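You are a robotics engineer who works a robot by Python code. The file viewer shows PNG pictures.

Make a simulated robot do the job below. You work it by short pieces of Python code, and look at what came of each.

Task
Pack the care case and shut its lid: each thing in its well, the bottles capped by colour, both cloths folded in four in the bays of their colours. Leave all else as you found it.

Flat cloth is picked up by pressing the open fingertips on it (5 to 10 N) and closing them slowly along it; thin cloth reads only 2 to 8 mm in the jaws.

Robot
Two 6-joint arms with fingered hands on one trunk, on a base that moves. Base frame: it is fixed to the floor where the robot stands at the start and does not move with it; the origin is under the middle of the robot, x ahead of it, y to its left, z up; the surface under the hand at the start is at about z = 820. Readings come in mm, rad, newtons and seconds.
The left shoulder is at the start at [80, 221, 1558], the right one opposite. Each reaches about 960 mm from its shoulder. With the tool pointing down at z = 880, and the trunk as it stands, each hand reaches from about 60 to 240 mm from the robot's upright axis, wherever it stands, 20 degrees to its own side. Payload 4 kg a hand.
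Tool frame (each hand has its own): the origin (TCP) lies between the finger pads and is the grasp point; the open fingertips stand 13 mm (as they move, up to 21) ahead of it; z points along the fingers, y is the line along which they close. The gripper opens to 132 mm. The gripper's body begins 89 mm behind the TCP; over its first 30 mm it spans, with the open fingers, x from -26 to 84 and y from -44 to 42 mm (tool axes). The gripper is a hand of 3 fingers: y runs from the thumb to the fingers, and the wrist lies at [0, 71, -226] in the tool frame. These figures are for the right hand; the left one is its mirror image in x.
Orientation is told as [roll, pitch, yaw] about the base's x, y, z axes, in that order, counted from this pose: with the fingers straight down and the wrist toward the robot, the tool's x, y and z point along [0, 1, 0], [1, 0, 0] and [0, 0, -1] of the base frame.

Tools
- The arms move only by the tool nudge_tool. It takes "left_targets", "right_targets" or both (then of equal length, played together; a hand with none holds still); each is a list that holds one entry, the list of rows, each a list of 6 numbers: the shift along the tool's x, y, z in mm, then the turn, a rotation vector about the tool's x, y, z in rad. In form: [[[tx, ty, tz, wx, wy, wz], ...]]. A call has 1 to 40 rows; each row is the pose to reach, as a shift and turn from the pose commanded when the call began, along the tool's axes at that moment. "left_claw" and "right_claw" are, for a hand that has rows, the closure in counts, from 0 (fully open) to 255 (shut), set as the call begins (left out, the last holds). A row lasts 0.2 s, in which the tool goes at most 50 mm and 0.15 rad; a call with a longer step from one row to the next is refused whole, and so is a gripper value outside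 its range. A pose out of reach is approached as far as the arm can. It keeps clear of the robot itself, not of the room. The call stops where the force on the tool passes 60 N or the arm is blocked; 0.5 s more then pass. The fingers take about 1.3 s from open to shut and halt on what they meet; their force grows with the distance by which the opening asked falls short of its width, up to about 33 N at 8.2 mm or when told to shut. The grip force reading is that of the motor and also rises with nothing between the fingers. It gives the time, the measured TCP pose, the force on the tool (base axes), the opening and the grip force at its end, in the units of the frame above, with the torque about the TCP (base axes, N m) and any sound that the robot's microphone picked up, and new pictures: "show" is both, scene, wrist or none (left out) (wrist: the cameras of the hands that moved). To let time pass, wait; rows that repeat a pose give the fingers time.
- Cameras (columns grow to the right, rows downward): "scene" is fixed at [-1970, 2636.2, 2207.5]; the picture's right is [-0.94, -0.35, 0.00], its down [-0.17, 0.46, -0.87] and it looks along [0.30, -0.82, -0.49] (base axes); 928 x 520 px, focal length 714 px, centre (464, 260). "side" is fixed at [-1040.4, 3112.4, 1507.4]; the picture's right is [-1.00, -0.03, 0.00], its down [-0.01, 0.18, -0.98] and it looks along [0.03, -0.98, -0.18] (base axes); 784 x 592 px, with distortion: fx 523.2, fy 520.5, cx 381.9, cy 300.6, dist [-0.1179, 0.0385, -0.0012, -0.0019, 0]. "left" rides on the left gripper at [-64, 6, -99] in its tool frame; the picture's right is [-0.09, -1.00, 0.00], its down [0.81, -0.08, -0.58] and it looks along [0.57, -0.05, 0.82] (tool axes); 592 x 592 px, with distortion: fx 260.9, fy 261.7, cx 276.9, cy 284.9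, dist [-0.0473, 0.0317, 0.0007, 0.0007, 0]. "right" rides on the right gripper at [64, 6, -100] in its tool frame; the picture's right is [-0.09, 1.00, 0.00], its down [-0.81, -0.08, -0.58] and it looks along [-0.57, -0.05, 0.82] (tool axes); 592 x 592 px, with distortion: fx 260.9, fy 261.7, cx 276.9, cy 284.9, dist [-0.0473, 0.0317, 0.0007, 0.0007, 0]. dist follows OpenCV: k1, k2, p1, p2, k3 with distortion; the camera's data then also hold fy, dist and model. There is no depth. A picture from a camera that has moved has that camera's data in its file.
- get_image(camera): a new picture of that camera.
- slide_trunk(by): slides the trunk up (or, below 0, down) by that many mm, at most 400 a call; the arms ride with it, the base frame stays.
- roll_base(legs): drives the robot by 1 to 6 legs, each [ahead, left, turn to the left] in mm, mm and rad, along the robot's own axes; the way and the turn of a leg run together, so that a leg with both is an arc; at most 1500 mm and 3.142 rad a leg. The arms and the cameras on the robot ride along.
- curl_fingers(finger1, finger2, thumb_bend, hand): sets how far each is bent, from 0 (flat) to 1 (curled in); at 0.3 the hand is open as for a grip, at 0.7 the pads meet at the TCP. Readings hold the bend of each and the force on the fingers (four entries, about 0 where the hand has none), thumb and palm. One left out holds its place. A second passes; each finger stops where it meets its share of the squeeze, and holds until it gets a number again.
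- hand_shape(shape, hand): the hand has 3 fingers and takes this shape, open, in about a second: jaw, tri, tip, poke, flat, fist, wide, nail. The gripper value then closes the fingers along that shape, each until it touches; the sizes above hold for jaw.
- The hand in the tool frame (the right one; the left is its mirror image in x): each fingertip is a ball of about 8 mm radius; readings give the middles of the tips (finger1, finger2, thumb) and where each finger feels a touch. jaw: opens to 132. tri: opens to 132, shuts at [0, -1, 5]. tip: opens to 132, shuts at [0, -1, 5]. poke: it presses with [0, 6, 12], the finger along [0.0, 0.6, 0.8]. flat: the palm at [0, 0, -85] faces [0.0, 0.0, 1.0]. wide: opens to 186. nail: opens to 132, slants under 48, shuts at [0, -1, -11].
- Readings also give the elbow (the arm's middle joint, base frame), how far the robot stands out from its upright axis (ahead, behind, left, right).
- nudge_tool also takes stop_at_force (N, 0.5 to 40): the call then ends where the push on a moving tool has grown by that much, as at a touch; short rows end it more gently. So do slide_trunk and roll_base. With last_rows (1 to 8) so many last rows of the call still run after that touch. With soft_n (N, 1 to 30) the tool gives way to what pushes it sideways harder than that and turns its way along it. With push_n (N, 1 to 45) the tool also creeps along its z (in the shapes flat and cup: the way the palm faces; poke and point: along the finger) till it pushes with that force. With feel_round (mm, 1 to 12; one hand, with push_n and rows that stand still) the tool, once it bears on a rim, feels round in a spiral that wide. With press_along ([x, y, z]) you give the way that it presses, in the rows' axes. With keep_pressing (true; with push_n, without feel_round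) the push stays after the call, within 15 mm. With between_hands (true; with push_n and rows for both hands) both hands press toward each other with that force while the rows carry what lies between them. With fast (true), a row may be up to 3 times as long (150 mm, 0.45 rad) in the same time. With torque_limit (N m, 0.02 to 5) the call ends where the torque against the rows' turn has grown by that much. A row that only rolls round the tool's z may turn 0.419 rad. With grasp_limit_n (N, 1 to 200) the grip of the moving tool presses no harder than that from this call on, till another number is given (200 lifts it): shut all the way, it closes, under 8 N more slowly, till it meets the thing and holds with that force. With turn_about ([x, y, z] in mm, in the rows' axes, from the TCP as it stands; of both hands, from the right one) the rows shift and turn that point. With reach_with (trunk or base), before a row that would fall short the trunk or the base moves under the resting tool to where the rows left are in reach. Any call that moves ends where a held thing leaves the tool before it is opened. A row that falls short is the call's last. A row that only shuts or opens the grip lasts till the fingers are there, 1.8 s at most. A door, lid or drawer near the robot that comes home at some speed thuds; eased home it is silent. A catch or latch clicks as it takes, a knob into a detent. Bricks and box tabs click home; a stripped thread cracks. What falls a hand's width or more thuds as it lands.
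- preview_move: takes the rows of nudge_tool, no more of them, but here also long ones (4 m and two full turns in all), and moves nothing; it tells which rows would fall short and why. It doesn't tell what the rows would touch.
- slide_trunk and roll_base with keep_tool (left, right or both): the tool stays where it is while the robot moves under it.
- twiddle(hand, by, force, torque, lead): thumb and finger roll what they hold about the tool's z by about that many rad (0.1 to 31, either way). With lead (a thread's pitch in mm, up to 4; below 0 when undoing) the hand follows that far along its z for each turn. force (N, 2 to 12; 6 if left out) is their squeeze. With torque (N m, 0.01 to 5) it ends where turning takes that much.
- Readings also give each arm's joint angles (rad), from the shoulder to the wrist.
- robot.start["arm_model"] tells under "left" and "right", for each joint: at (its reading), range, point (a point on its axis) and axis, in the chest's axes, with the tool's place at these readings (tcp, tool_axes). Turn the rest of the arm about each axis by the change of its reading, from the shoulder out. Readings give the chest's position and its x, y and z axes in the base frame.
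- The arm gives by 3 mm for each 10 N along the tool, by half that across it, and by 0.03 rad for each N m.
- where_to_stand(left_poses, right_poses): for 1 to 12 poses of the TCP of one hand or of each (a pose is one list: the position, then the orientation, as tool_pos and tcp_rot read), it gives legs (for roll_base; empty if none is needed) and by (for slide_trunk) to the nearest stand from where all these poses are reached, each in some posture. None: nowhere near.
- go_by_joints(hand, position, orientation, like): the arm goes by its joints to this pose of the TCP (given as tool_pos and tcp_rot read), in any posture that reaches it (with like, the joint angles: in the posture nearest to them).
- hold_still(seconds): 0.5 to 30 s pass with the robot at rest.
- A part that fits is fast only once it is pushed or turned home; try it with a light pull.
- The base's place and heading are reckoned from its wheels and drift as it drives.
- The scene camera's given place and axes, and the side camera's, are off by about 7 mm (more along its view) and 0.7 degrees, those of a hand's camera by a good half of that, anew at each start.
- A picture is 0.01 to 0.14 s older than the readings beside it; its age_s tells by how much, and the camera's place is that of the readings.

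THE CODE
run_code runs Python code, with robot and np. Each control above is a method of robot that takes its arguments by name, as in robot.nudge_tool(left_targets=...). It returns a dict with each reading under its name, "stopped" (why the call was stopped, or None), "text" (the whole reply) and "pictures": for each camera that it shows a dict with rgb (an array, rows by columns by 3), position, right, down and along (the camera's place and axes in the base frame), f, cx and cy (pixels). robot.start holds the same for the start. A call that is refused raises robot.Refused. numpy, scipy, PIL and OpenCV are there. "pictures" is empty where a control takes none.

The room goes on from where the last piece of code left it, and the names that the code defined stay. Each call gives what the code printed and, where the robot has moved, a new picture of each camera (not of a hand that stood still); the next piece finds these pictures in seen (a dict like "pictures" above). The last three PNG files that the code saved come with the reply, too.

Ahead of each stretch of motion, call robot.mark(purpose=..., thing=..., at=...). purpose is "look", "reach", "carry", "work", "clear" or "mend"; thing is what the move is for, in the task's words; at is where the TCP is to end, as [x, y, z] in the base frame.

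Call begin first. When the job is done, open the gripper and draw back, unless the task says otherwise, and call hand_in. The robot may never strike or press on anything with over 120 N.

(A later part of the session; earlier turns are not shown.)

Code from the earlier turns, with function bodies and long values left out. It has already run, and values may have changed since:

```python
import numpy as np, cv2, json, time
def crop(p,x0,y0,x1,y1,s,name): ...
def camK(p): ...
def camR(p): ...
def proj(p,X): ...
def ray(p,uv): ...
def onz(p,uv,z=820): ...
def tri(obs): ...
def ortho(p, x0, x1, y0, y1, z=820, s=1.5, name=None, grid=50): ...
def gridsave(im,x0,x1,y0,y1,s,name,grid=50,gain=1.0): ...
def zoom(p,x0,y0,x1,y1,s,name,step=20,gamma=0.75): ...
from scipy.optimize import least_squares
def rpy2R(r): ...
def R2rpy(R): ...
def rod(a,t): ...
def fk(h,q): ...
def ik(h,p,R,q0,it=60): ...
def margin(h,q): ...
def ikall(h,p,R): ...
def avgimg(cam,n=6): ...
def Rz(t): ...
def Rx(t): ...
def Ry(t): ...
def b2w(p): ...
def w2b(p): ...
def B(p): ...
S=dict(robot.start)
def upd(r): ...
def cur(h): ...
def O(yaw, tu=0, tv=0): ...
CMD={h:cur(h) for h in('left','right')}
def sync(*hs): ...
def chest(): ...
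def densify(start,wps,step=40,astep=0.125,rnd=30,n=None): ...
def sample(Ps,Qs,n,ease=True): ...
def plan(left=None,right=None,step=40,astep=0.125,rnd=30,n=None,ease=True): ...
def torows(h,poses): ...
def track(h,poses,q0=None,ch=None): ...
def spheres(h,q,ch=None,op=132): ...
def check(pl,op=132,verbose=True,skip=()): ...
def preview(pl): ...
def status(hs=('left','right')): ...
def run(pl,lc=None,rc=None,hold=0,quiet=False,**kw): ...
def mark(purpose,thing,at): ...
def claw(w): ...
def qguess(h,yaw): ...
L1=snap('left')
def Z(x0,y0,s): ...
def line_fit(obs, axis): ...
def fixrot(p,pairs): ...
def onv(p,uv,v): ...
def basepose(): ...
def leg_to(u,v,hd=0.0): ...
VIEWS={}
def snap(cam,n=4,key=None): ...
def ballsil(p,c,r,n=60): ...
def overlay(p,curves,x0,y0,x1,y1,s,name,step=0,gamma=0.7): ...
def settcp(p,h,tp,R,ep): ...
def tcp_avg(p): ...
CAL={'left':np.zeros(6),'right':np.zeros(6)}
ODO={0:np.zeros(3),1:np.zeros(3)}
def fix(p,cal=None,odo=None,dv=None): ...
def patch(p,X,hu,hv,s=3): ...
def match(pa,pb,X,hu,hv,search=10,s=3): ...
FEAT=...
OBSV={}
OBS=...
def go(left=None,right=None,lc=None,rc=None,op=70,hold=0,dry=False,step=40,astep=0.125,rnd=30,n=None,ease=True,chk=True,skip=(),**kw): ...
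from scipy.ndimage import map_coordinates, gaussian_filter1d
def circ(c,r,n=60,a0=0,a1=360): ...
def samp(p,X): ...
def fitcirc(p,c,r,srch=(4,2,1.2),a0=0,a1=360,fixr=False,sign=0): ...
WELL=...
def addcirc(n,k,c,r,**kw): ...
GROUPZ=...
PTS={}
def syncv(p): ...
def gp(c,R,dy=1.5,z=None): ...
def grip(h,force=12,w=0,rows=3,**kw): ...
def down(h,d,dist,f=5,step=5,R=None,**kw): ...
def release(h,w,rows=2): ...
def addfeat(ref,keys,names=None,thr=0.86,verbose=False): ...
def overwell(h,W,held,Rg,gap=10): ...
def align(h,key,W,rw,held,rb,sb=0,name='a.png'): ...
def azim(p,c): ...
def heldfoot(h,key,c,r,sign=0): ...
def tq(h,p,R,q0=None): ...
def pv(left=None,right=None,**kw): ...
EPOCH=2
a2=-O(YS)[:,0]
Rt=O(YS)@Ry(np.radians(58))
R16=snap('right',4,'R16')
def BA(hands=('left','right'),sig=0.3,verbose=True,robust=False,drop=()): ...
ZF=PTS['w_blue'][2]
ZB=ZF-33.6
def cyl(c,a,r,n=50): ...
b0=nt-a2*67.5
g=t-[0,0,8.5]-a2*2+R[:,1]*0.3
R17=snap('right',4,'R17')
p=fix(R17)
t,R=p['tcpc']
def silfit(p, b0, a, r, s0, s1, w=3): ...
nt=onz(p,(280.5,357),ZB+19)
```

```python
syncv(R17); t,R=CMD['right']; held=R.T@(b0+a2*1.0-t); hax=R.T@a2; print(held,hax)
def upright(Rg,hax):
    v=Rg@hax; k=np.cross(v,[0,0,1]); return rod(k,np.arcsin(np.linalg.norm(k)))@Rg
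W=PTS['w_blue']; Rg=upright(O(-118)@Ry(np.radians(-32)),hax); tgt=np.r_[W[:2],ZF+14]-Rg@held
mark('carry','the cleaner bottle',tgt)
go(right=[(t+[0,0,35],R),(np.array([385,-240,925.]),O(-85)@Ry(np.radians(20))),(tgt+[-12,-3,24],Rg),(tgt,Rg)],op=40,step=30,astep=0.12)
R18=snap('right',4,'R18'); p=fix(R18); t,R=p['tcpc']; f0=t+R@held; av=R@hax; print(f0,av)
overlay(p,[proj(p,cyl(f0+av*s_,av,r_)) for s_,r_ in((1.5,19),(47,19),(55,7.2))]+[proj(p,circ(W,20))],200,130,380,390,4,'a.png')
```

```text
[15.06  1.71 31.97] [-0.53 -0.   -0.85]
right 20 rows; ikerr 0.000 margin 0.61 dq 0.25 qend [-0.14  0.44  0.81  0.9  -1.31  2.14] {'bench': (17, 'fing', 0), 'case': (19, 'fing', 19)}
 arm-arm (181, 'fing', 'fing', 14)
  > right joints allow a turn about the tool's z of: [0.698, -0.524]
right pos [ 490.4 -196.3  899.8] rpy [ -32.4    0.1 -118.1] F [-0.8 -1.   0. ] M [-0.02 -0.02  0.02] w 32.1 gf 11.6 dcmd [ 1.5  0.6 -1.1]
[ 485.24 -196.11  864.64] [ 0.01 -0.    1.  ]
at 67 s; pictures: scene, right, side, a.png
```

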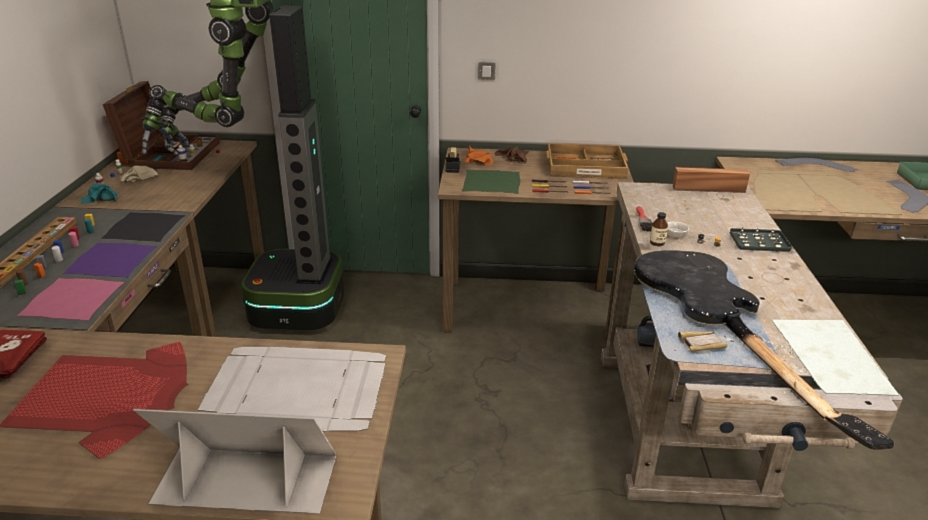

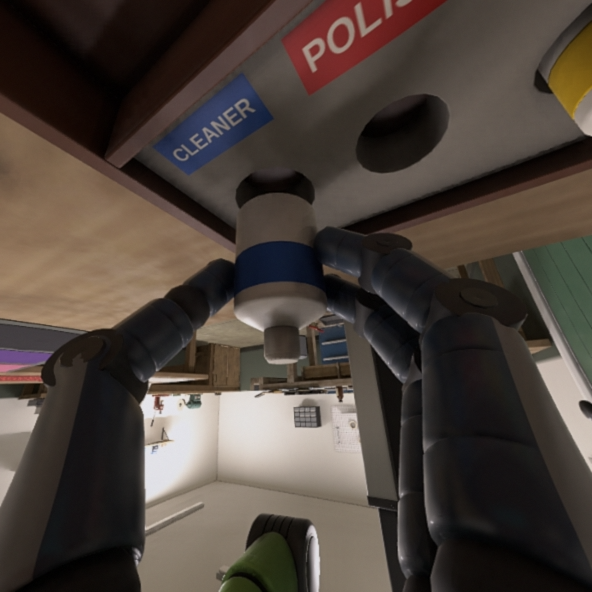

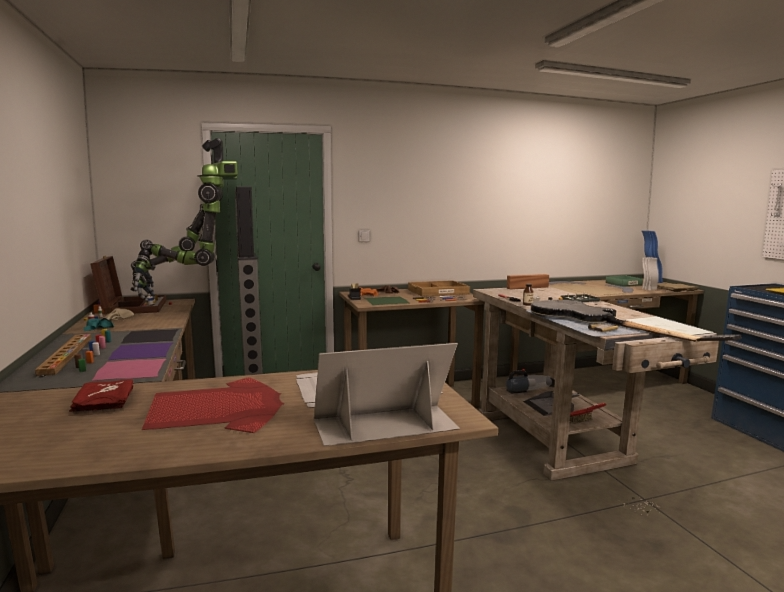

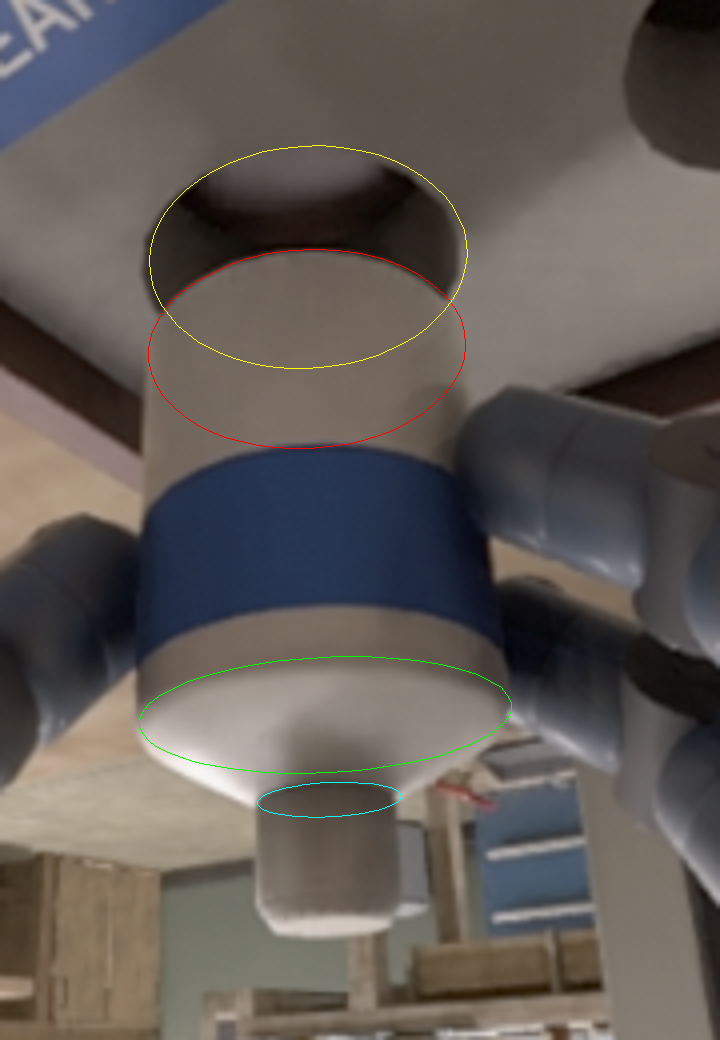

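```python
cr,rr,e=fitcirc(p,PTS['w_red'],17,sign=1,srch=(3,1)); print(cr-PTS['w_red'],rr,e)
off=(cr-PTS['w_red']); d=np.r_[(W+off*[0.5,0.8,0]-f0)[:2],0]; print(d)
syncv(R18)
mark('carry','the cleaner bottle',CMD['right'][0]+d-[0,0,30])
r=down('right',d,30,f=4,step=3.5)
print('foot z',(cur('right')[0]+cur('right')[1]@held)[2]-ZF)
```

```text
[0.15 1.17 0.  ] 17.09174956938251 0.06931243171242041
[-0.81  0.66  0.  ]
STOPPED: stopped in row 9 (right hand): the force on the tool changed by as much as was asked; the commanded pose now lies on the row's line, as far along as the tool got
  > right joints allow a turn about the tool's z of: [0.698, -0.175] | stopped in row 9 (right hand): the force on the tool changed by as much as was asked; the commanded pose now lies on the row's line, as far along as the tool got
right pos [ 489.9 -196.2  873.2] rpy [ -32.3   -0.1 -118.1] F [-0.3 -0.4  1.7] M [-0.06 -0.01 -0.01] w 31.3 gf 13.9 dcmd [0. 0. 0.]
foot z -13.649495918269736
at 70 s; pictures: scene, right, side
```

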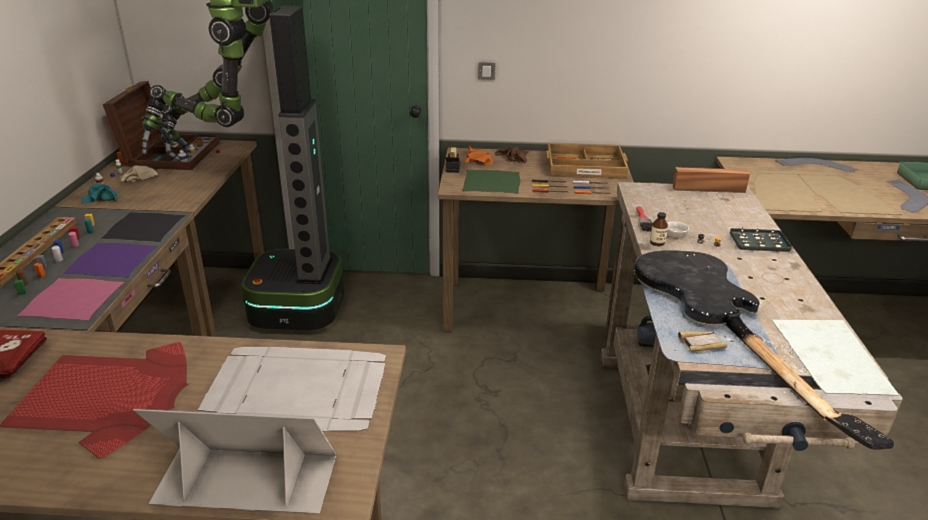

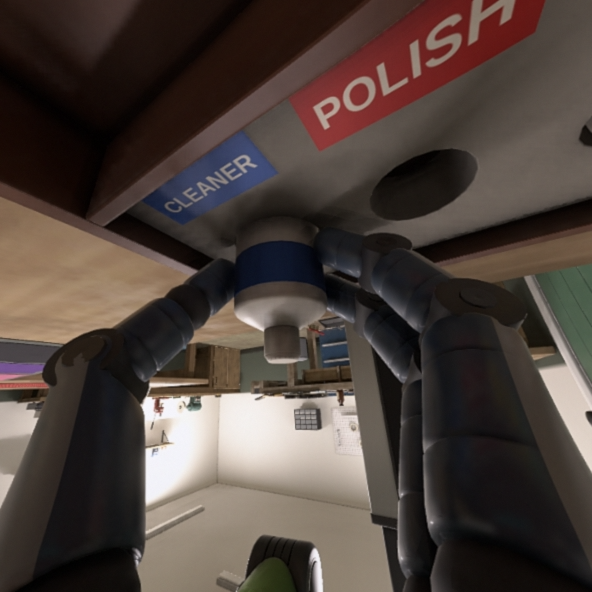

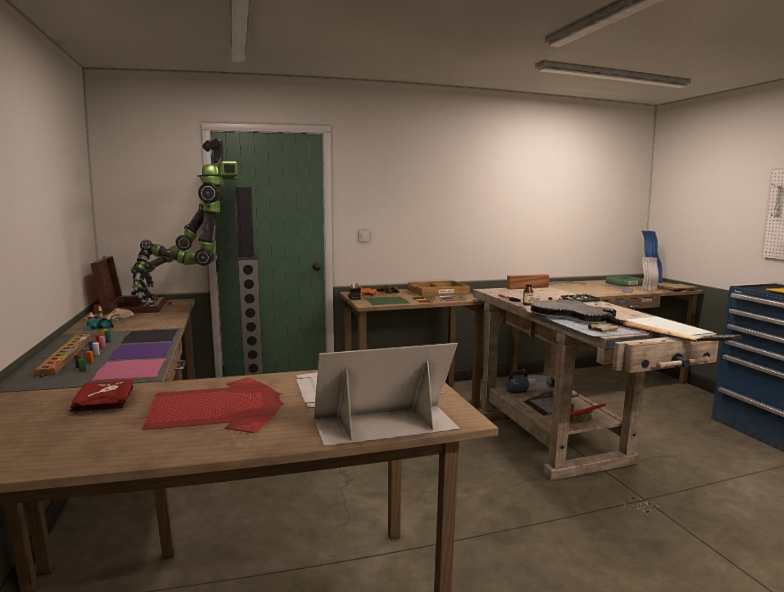

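```python
t,R=CMD['right']
mark('clear','the cleaner bottle',[330,-400,990])
run({'right':[(t+[0,0,1.5],R)]*2},rc=claw(44),quiet=True)
go(right=[(t+[12,-7,55],R),([400,-330,975],O(-125)@Ry(np.radians(-8))),([300,-400,975],O(-130))],op=44)
R19=snap('right',4,'R19')
```

```text
> right joints allow a turn about the tool's z of: [0.698, -0.175]
right 11 rows; ikerr 0.000 margin 0.42 dq 0.26 qend [ 0.33 -0.48  2.14  0.65 -1.4   1.92] {'bench': (57, 'fing', 0), 'case': (14, 'fing', 0)}
 arm-arm (195, 'fing', 'fing', 1)
NOT RUN: right hand would fall short: row 11 (row 11: the arm would meet the robot's body; short by 15.0 mm and 0.017 rad; the last pose is in reach with the trunk moved by -150.0 mm; with reach_with the robot looks for a place from which the rows are in reach)
right fingertips at the last pose, as now bent (base frame): [[403.0, -326.0, 968.0], [381.0, -316.0, 968.0], [415.0, -267.0, 970.0]]
at 71 s; pictures: scene, right, side
```

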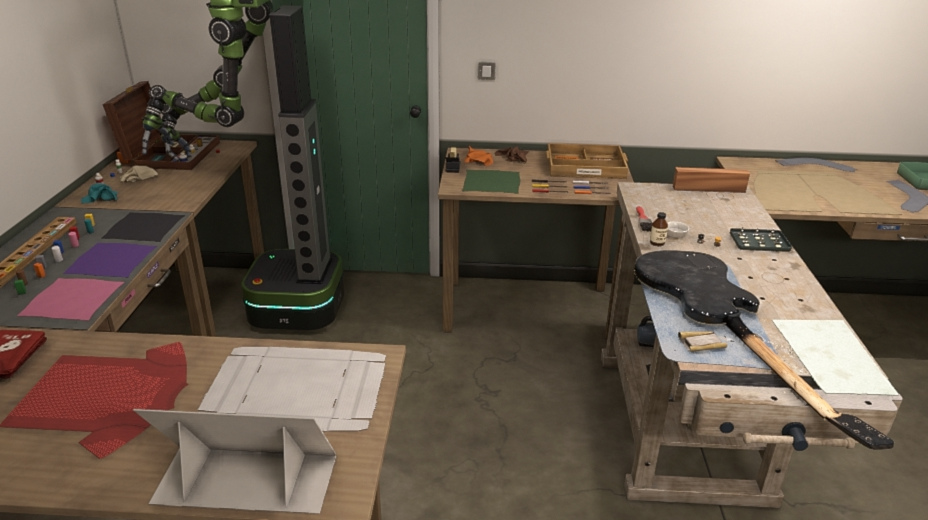

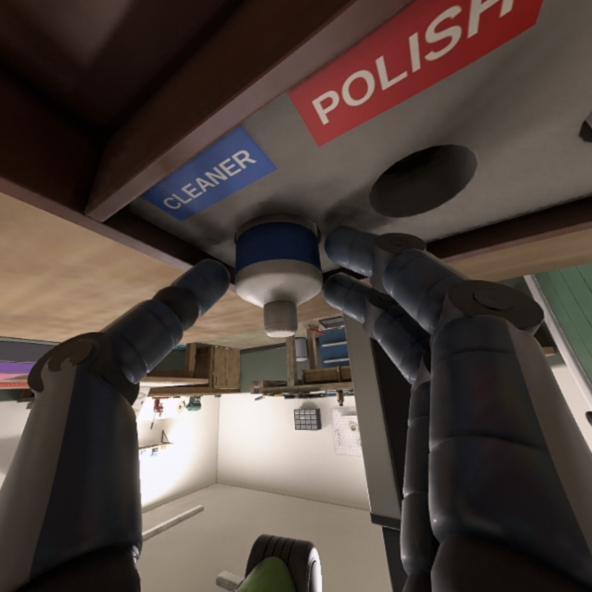

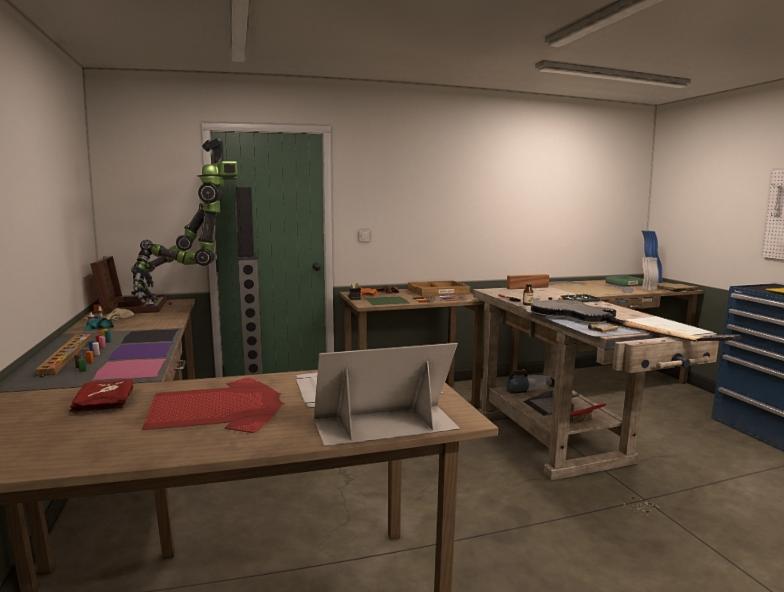

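```python
VIEWS.pop('R19')
t,R=CMD['right']; rc_=np.array([387.5,-403.5,833.7]); Rg=O(-105)
mark('reach','the red cap',rc_+[0,0,42])
go(right=[(t+[12,-7,55],R),([430,-330,950],O(-112)@Ry(np.radians(-8))),(rc_+[0,0,85],Rg),(rc_+[0,0,42],Rg)],op=44)
R19=snap('right',4,'R19'); p=fix(R19)
c,rr,e=fitcirc(p,rc_,10.3,srch=(3,1)); print(c,rr,e)
az=azim(p,c); print([fitcirc(p,[c[0],c[1],z],10.3,a0=az-60,a1=az+60,srch=(2,1),fixr=True,sign=1)[0] for z in(817,819,821)])
u,v=proj(p,c)[0].astype(int); overlay(p,[proj(p,circ(c,rr)),proj(p,circ([c[0],c[1],ZB],rr))],u-40,v-45,u+40,v+35,8,'a.png')
```

```text
right 11 rows; ikerr 0.000 margin 0.45 dq 0.22 qend [ 0.27 -0.14  1.59  0.7  -1.48  1.49] {'bench': (43, 'fing', 10), 'rightwall': (68, 'wrist', 9), 'case': (13, 'fing', 0)}
 arm-arm (195, 'fing', 'fing', 1)
  > right joints allow a turn about the tool's z of: [1.222, -1.047]
right pos [ 387.4 -404.4  874.6] rpy [  -0.1    0.4 -105.1] F [ 0.3 -0.4 -0.6] M [-0.   -0.01  0.  ] w 43.6 gf 0.1 dcmd [-0.1 -0.9 -1.1]
[ 389.07 -402.5   833.7 ] 10.055377527588623 0.08843202579698876
[array([ 389.46, -405.14,  817.  ]), array([ 389.69, -404.99,  819.  ]), array([ 390.29, -404.73,  821.  ])]
at 74 s; pictures: scene, right, side, a.png
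```

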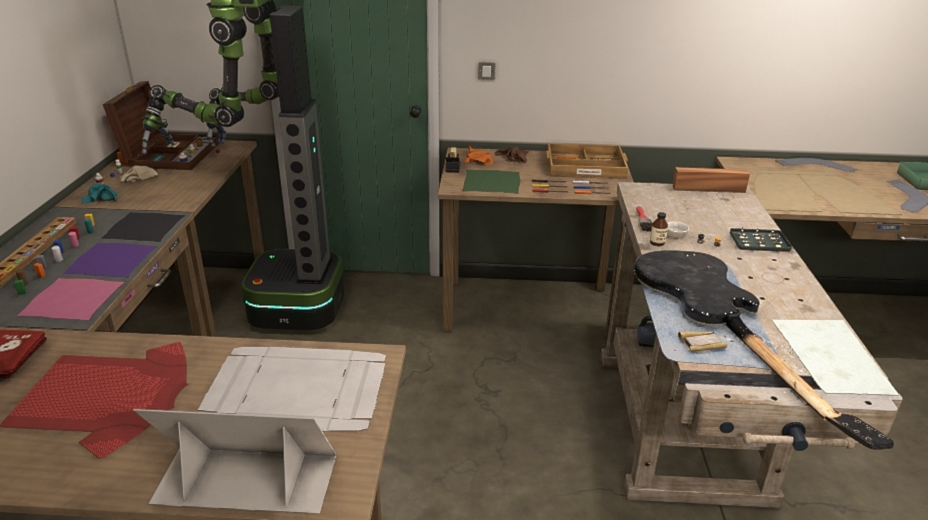

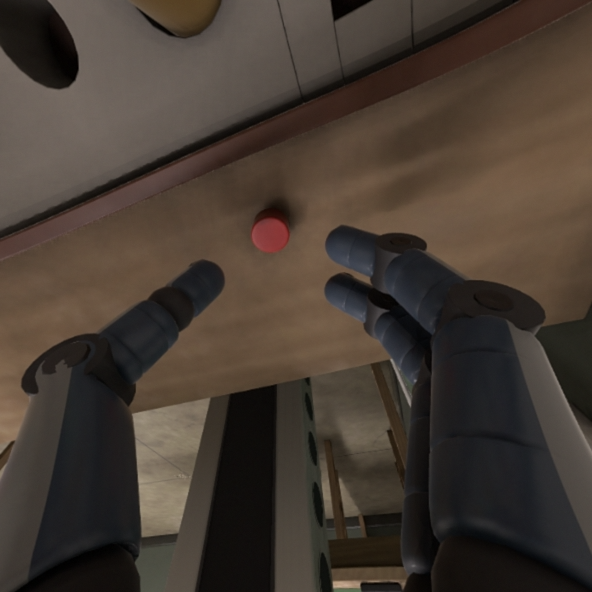

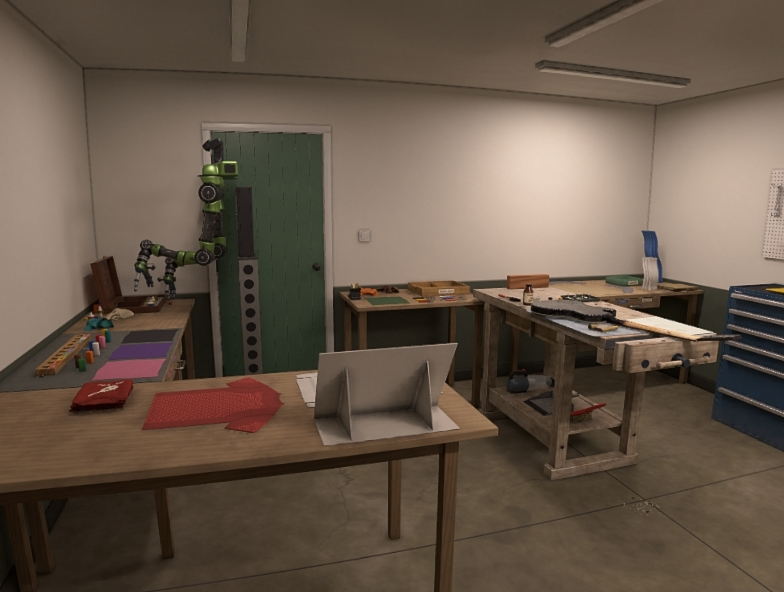

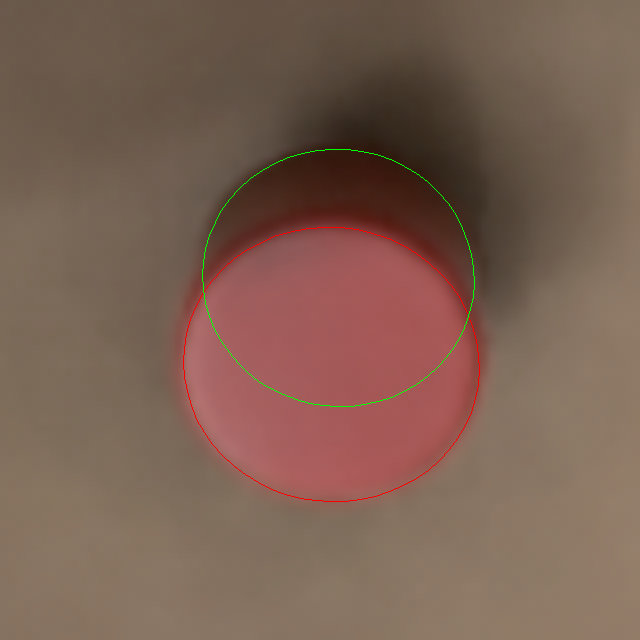

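```python
syncv(R19); g=gp(c,Rg,2.5,838); t,R=CMD['right']
mark('reach','the red cap',[g[0],g[1],832])
poses=[(t+(g-t)*f,Rg) for f in(0.35,0.7,0.9,1)]+[(g-[0,0,k],Rg) for k in(2,4,6,8,10,12)]
r=run({'right':poses},rc=claw(34),stop_at_force=2.5)
print(S['right_fingertips'])
```

```text
STOPPED: stopped in row 8 (right hand): the force on the tool changed by as much as was asked; the commanded pose now lies on the row's line, as far along as the tool got
  > right joints allow a turn about the tool's z of: [1.222, -4.887] | stopped in row 8 (right hand): the force on the tool changed by as much as was asked; the commanded pose now lies on the row's line, as far along as the tool got
right pos [ 389.3 -399.1  834.3] rpy [  -0.1   -0.3 -105. ] F [-0.6 -0.  -0.1] M [-0.   -0.01  0.04] w 34.1 gf 0.0 dcmd [0. 0. 0.]
[[12.0, 25.5, 6.0], [-12.1, 25.3, 4.7], [0.2, -26.1, 4.6]]
at 76 s; pictures: scene, right, side
```

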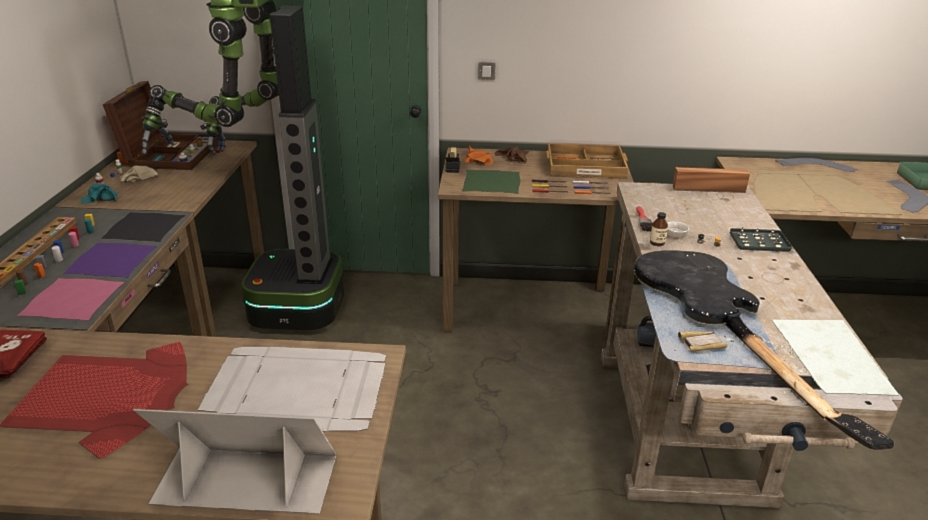

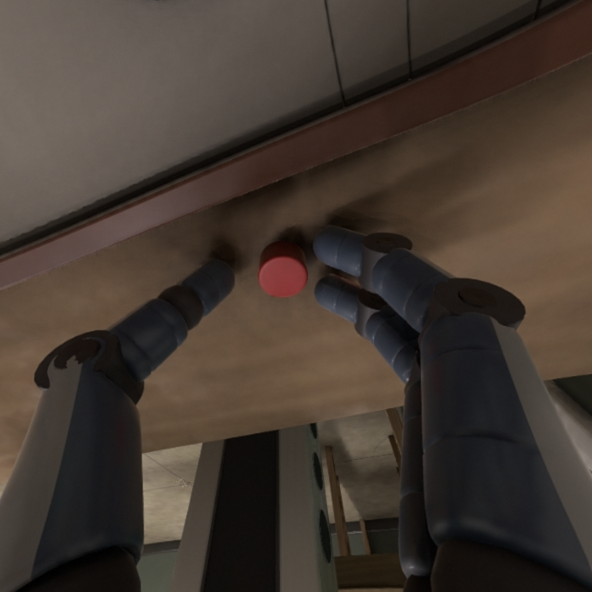

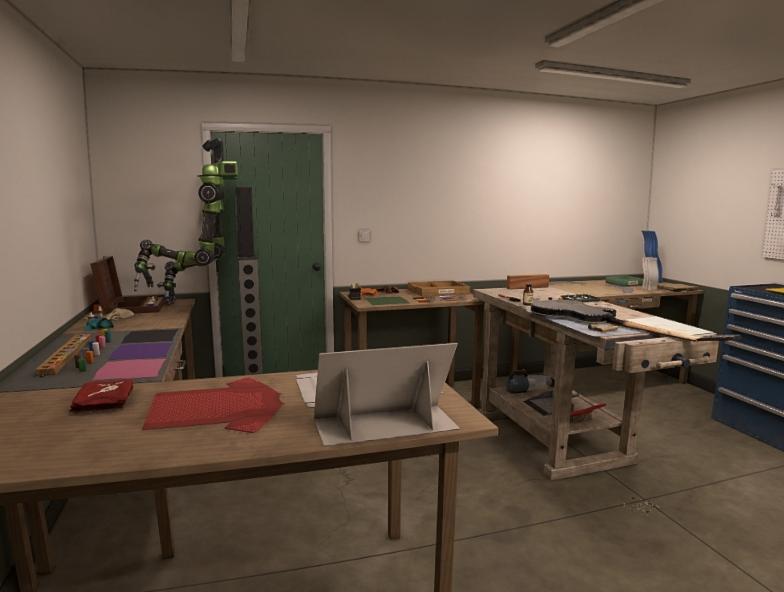

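```python
R20=snap('right',4,'R20'); p=fix(R20); t,R=p['tcpc']; print(t,fitcirc(p,onz(p,(284,276),833.7),10.2,srch=(2,1)))
grip('right',15,rows=4)
R21=snap('right',4,'R21'); p=fix(R21); t,R=p['tcpc']
ct,rr,e=fitcirc(p,onz(p,(281,276),833.7),10.2,srch=(2,1)); heldcapR=R.T@(ct-t); print(ct,rr,e,heldcapR)
u,v=proj(p,ct)[0].astype(int); overlay(p,[proj(p,circ(ct,rr)),proj(p,circ([ct[0],ct[1],ZB],rr))],u-60,v-55,u+60,v+45,6,'a.png')
```

```text
[ 388.86 -398.88  834.32] (array([ 388.59, -402.01,  833.7 ]), np.float64(9.919731768845102), 0.07971963379743265)
  > right joints allow a turn about the tool's z of: [1.222, -4.887]
right pos [ 388.9 -398.9  834.5] rpy [  -0.1   -0.2 -105. ] F [-0.7  0.2 -0.1] M [ 0.01 -0.    0.  ] w 13.4 gf 12.4 dcmd [-0.4  0.1  0.2]
tips [[11.5, 13.5, 5.2], [-12.8, 13.1, 5.0], [0.2, -14.9, 2.8]] [6.2, 5.2, 0.1, 0.1, 10.4, 0.0]
[ 387.4  -400.27  833.7 ] 10.11687564528357 0.1863048556287458 [-0.66  1.76  0.82]
at 78 s; pictures: scene, right, side, a.png
```

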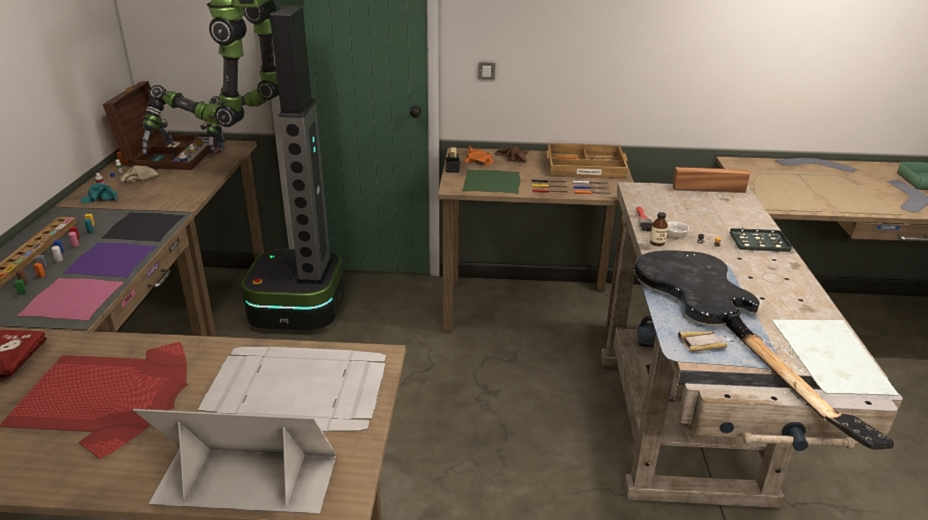

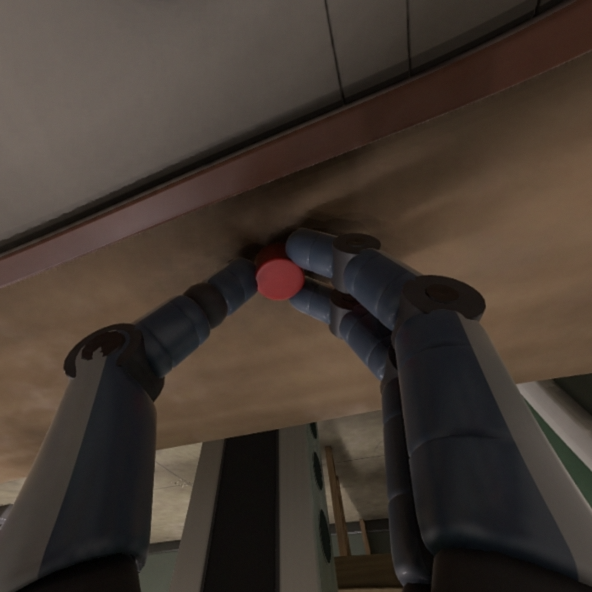

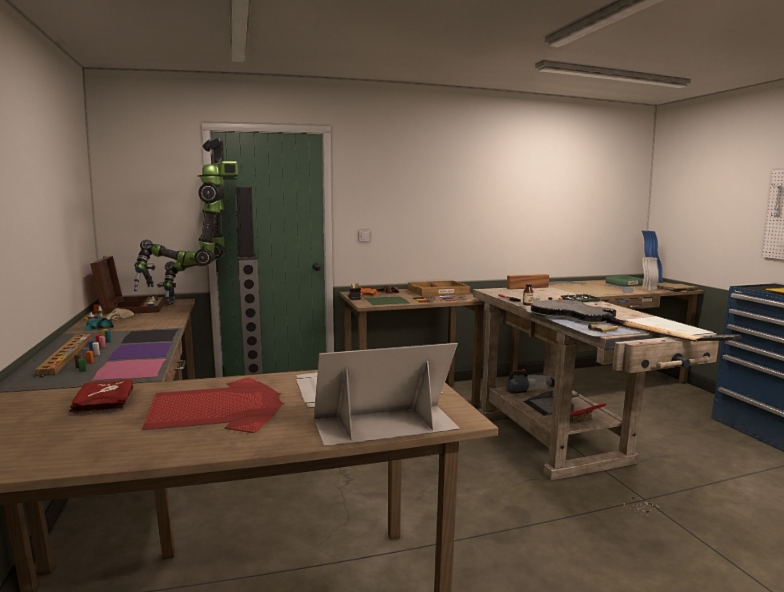

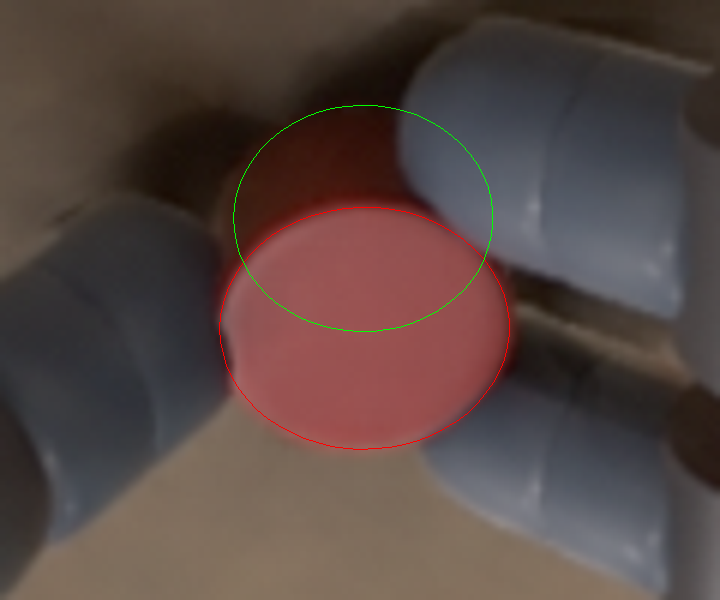

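```python
syncv(R21); t,R=CMD['right']
mark('carry','the red cap',[440,-445,1008])
r=go(right=[(t+[-3,0,70],R),([400,-425,965],O(-125)),([440,-445,1008],O(-145))],op=20)
if r and not r['stopped']:
    R22=snap('right',4,'R22')
    mark('reach','the polish bottle',[647,47,936])
    r=upd(robot.roll_base(legs=[leg_to(150,-167,0.0)])); EPOCH=3; ODO[3]=np.zeros(3); print(r['stopped'],basepose())
    L5a=snap('left',3,'L5a'); R23=snap('right',3,'R23')
    r=upd(robot.slide_trunk(by=-80)); print(r['stopped']); sync(); status()
    L5=snap('left',4,'L5'); R24=snap('right',4,'R24')
```

```text
right 10 rows; ikerr 0.000 margin 0.49 dq 0.12 qend [ 0.3  -0.11  1.95  0.54 -1.39  2.26] {'bench': (22, 'fing', 0), 'rightwall': (55, 'wrist', 9), 'case': (26, 'fing', 0)}
 arm-arm (294, 'upper', 'upper', 4)
  > right joints allow a turn about the tool's z of: [0.524, -0.873]
right pos [ 440.  -444.8 1007.9] rpy [   0.2    0.5 -144.8] F [0.5 0.  1.1] M [ 0.03  0.01 -0.01] w 12.5 gf 15.1 dcmd [ 0.   0.2 -0.1]
None (array([ 148.05, -168.06]), np.float64(0.0040000000000000036))
None
left pos [645.5  44.7 937. ] rpy [  -0.2    0.1 -114.6] F [-0.4 -0.3  0.4] M [-0.    0.02 -0.02] w 131.9 gf 0.1 dcmd [0. 0. 0.]
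right pos [ 603.9 -448.5  929.1] rpy [   0.     0.2 -145.2] F [-0.3 -0.1 -0.2] M [-0.03 -0.   -0.05] w 13.0 gf 15.2 dcmd [0. 0. 0.]
at 85 s; pictures: scene, right, left, side
```

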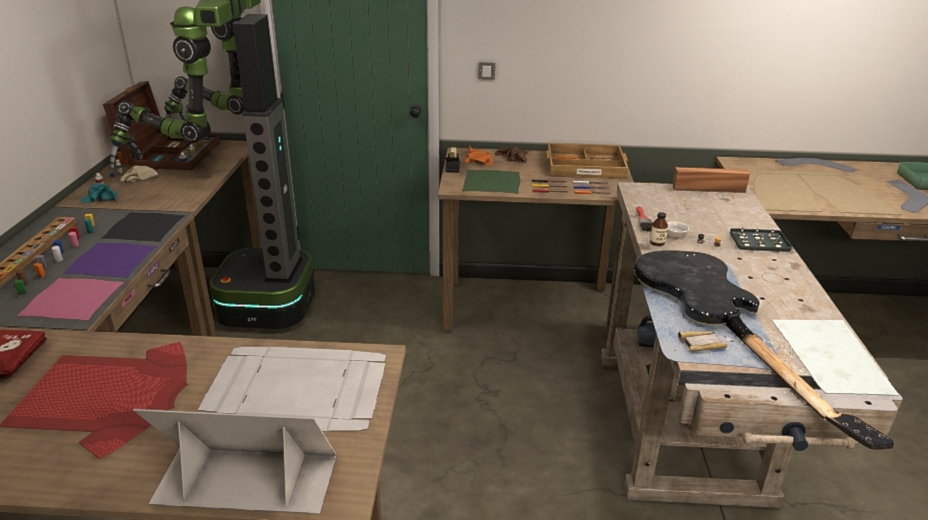

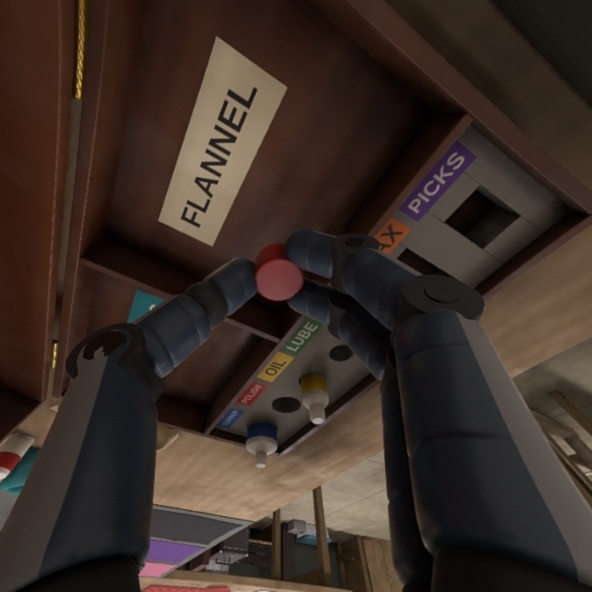

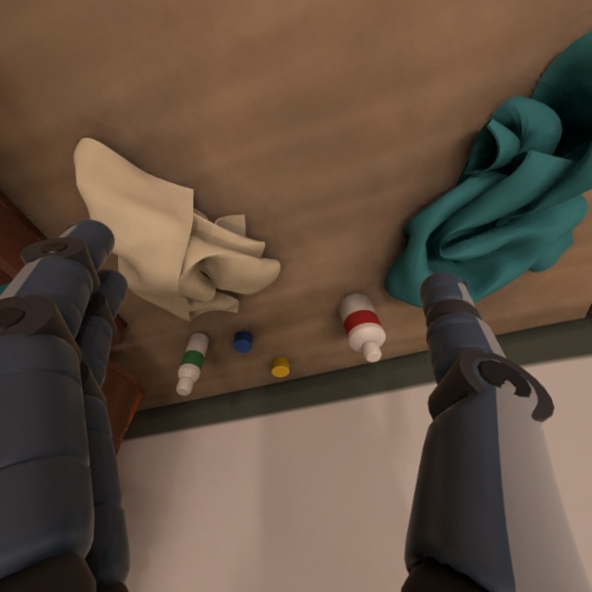

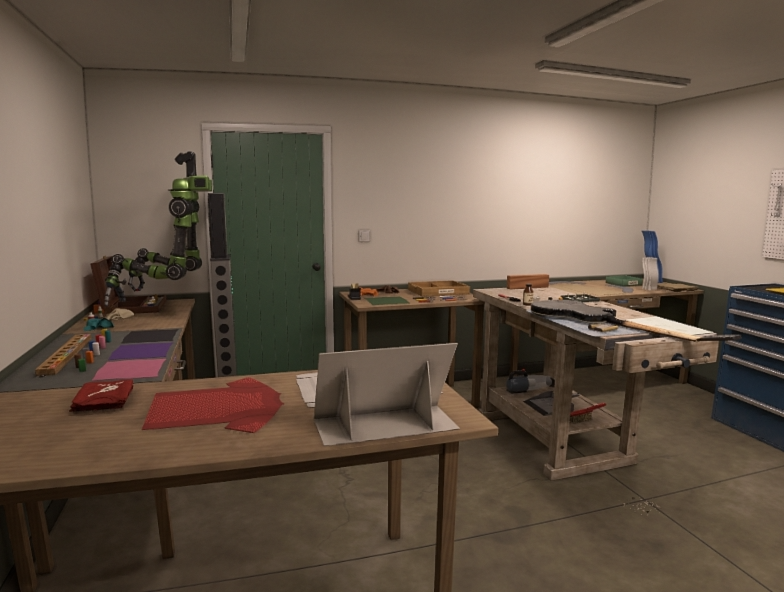

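```python
addfeat('R1',['R22','R23','R24','R17','R18'],verbose=True); print()
addfeat('R1',['L1','L4'],['polL','polR'],verbose=True); print()
FEAT.update({'cc1':([617,-17,823],12,12),'cc2':([648,12,822],8,10),'cc3':([744,-38,824],8,10),'tc1':([626,262,822],12,12)})
LK=['L0','L3','L4','L5a','L5']
addfeat('L1',LK,['cc1','cc2','cc3','tc1'],verbose=True,thr=0.9); print()
for n,c0 in(('bluecap',[781,-45,834]),('yelcap',[840,-21,834])):
    c1,_=addcirc(n,'L1',onz(fix(L1),{'bluecap':(318.5,349.2),'yelcap':(349.5,361.8)}[n],834),10.2,srch=(2,1),fixr=True)
    for k in LK:
        if k=='L0' and n=='yelcap': continue
        addcirc(n,k,c1,10.2,srch=(5,2,1),fixr=True)
```

```text
cleaner R17 0.93 [1.07 1.63] | polish R22 0.95 [0.63 0.16] | polish R23 0.93 [ 0.75 -0.19] | polish R24 0.9 [-0.81  0.28] | polish R17 0.94 [0.8  1.34] | oil R22 0.96 [0.72 0.4 ] | oil R23 0.86 [ 0.52 -0.17] | oil R24 0.89 [-0.77  0.22] | lube R22 0.94 [0.87 0.57] | lube R24 0.88 [-1.01  0.2 ] | slide R22 0.89 [0.86 0.69] | wax R22 0.93 [0.84 0.69] | wax R23 0.88 [ 0.15 -0.51] | flanL R22 0.87 [-0.44  1.05] | flanL R23 0.98 [ 0.4  -0.39] | flanL R24 0.97 [-0.59 -0.01] | flanR R23 0.96 [ 0.37 -0.35] | flanR R24 0.96 [-0.49 -0.07] | polL R22 0.97 [0.93 0.6 ] | polR R22 0.93 [0.72 0.74] | polR R23 0.96 [ 1.06 -0.17] | 
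polL L1 0.97 [ 3.71 -7.29] | polL L4 0.93 [ 5.08 -8.32] | polR L1 0.98 [ 3.75 -9.77] | 
cc1 L0 0.98 [ 0.12 -0.79] | cc1 L3 1.0 [-2.73 -0.05] | cc1 L4 0.99 [1.08 0.01] | cc1 L5a 0.99 [-4.97 -1.51] | cc1 L5 0.99 [-4.07 -3.67] | cc2 L0 0.95 [ 0.78 -0.01] | cc2 L3 0.98 [-2.65 -0.27] | cc2 L4 0.99 [ 0.8 -0.4] | cc2 L5a 0.98 [-4.89 -1.55] | cc2 L5 0.98 [-3.32 -3.05] | cc3 L0 0.92 [ 3.95 -2.04] | cc3 L3 0.97 [-1.85 -0.47] | cc3 L4 0.96 [ 0.99 -0.82] | cc3 L5a 0.96 [-3.65 -1.9 ] | cc3 L5 0.97 [-1.13 -3.66] | tc1 L3 0.99 [-5.04  2.97] | tc1 L4 0.99 [4.35 0.96] | tc1 L5a 0.99 [-9.2   2.95] | 
bluecap L1 [786.4  -43.09 834.  ] 10.2 0.54
bluecap L0 [789.73 -44.57 834.  ] 10.2 0.65
bluecap L3 [783.95 -44.17 834.  ] 10.2 0.4
bluecap L4 [787.24 -43.53 834.  ] 10.2 0.45
bluecap L5a [781.61 -44.96 834.  ] 10.2 0.4
bluecap L5 [786.   -47.77 834.  ] 10.2 0.46
yelcap L1 [842.17 -17.41 834.  ] 10.2 0.47
yelcap L3 [840.12 -18.48 834.  ] 10.2 0.56
yelcap L4 [843.24 -18.12 834.  ] 10.2 0.46
yelcap L5a [838.44 -19.74 834.  ] 10.2 0.5
yelcap L5 [843.42 -21.07 834.  ] 10.2 0.56
at 85 s; pictures: none, as the robot has not moved
```

```python
def hullpts(p,c,prof,a=(0,0,1),n=48):
    a=np.array(a,float)
    pts=np.vstack([proj(p,cyl(np.array(c)+a*h_,a,r_,n)) for h_,r_ in prof]).astype(np.float32)
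    return cv2.convexHull(pts).reshape(-1,2)
def resamp(H,n=80):
    Hc=np.vstack([H,H[:1]]).astype(float); s=np.r_[0,np.cumsum(np.linalg.norm(np.diff(Hc,axis=0),axis=1))]; t=np.linspace(0,s[-1],n,endpoint=False)
    Pp=np.c_[np.interp(t,s,Hc[:,0]),np.interp(t,s,Hc[:,1])]; T=np.roll(Pp,-1,0)-np.roll(Pp,1,0); N=np.c_[T[:,1],-T[:,0]]; N/=np.linalg.norm(N,axis=1,keepdims=True)
    if ((Pp-Pp.mean(0))*N).sum()<0: N=-N
    return Pp,N
def sdist(Hs,E): return np.array([max(cv2.pointPolygonTest(H,(float(e[0]),float(e[1])),True) for H in Hs) for e in E])
def fitsil(p,c,parts,srch=(5,2.5,1.5),a=(0,0,1),mask=None,freez=False,chroma=False):
    c=np.array(c,float); im=p['rgb'].astype(float)
    if chroma: im=255*im/(im.sum(2,keepdims=True)+15)
    for w in srch:
        Hs=[hullpts(p,c,pr,a) for pr in parts]; E=[];Wt=[]
        for i,H in enumerate(Hs):
            Pp,N=resamp(H); oth=[h for j,h in enumerate(Hs) if j!=i]
            keep=np.ones(len(Pp),bool) if not oth else sdist(oth,Pp)<-1
            if mask is not None: keep&=mask(Pp)
            Pp,N=Pp[keep],N[keep]; rr=np.arange(-w-2,w+2.01,0.2); Q=Pp[:,None]+N[:,None]*rr[None,:,None]
            V=np.stack([map_coordinates(im[...,k],[Q[...,1],Q[...,0]],order=1,mode='nearest') for k in range(3)],-1)
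            g=np.linalg.norm(gaussian_filter1d(V,3,axis=1,order=1),axis=2)[:,10:-10]; k=g.argmax(1)
            E.append(Pp+N*rr[10:-10][k][:,None]); Wt.append(g.max(1))
        E=np.vstack(E);Wt=np.concatenate(Wt); Wt=np.sqrt(np.minimum(Wt/np.median(Wt),1))
        c0=c.copy(); nf=3 if freez else 2
        def f(x):
            cc=c0.copy(); cc[:nf]+=x[:nf]-10
            return Wt*(sdist([hullpts(p,cc,pr,a) for pr in parts],E)-(x[-1]-10))
        s=least_squares(f,np.full(nf+1,10.),loss='cauchy',f_scale=0.5,diff_step=1e-2,max_nfev=12); c[:nf]+=s.x[:nf]-10
    return c,round(float(np.median(np.abs(s.fun))),2),round(float(s.x[-1]-10),2)
CAPP=[[(0,10.4),(14.8,10.4),(15.5,9.8)]]
def BOT(r): return [[(0,r-1.3),(1.5,r),(48,r),(55.5,7.2)],[(55.5,7.1),(66,7.1),(68,5.7)]]
def addsil(n,k,c,parts,hm,**kw):
    p=fix(VIEWS[k]); c,e,inf=fitsil(p,c,parts,**kw); print(n,k,c[:2].round(1),e,inf,end=' | ')
    if e<0.3: OBSV.setdefault(n,{})[k]=proj(p,c+[0,0,hm])[0]
    return c
for n in('bluecap','yelcap'): OBSV.pop(n,None)
for n,c0 in(('bluecap',[786,-44,ZB]),('yelcap',[842,-18.5,ZB])):
    for k in['L1']+LK:
        if k=='L0' and n=='yelcap': continue
        addsil(n,k,c0,CAPP,7.7,chroma=True)
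    print()
for k in['L1','L3','L4','L5a','L5']: addsil('redbot',k,[782,85,ZB],BOT(16),40,srch=(6,3,1.5))
print()
for k in['L1','L3','L4','L5a','L5']: addsil('greenbot',k,[774,-95,ZB],BOT(10.5),36,srch=(6,3,1.5))
print()
for k in['R1','R3','R4']: addsil('greenbot',k,[771,-98,ZB],BOT(10.5),36,srch=(4,2,1.5))
p=fix(L5); overlay(p,[np.vstack([H,H[:1]]) for c_,pp in((fitsil(p,[782,85,ZB],BOT(16),srch=(6,3,1.5))[0],BOT(16)),(fitsil(p,[774,-95,ZB],BOT(10.5),srch=(6,3,1.5))[0],BOT(10.5)),(fitsil(p,[786,-44,ZB],CAPP,chroma=True)[0],CAPP)) for H in [hullpts(p,c_,pr) for pr in pp]],160,280,400,410,5,'a.png')
```

```text
bluecap L1 [788.4 -44.4] 0.15 0.54 | bluecap L0 [791.4 -44.8] 0.17 -0.26 | bluecap L3 [785.5 -44.7] 0.15 0.35 | bluecap L4 [789.9 -44.4] 0.12 0.63 | bluecap L5a [783.3 -46.2] 0.17 0.32 | bluecap L5 [787.4 -48.4] 0.11 0.2 | 
yelcap L1 [847.2 -19. ] 0.12 -0.61 | yelcap L3 [843.5 -19.4] 0.21 -0.67 | yelcap L4 [848.7 -19.1] 0.25 -0.59 | yelcap L5a [841.1 -20.3] 0.21 -0.9 | yelcap L5 [846.1 -22.3] 0.22 -0.88 | 
redbot L1 [785.5  86.1] 0.29 0.04 | redbot L3 [780.7  86.2] 0.22 -0.31 | redbot L4 [786.6  86.2] 0.15 -0.16 | redbot L5a [778.2  84.9] 0.23 -0.39 | redbot L5 [784.4  84.9] 0.32 -0.88 | 
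greenbot L1 [775.2 -95. ] 0.19 0.05 | greenbot L3 [771.5 -95.1] 0.12 -0.2 | greenbot L4 [777.4 -95. ] 0.16 0.05 | greenbot L5a [768.9 -96.5] 0.11 -0.21 | greenbot L5 [ 774.9 -101.5] 0.13 -0.57 | 
greenbot R1 [768.9 -94.9] 0.15 1.34 | greenbot R3 [771.  -98.6] 0.13 1.12 | greenbot R4 [ 772.6 -100.8] 0.35 1.02 |
at 85 s; pictures: a.png
```

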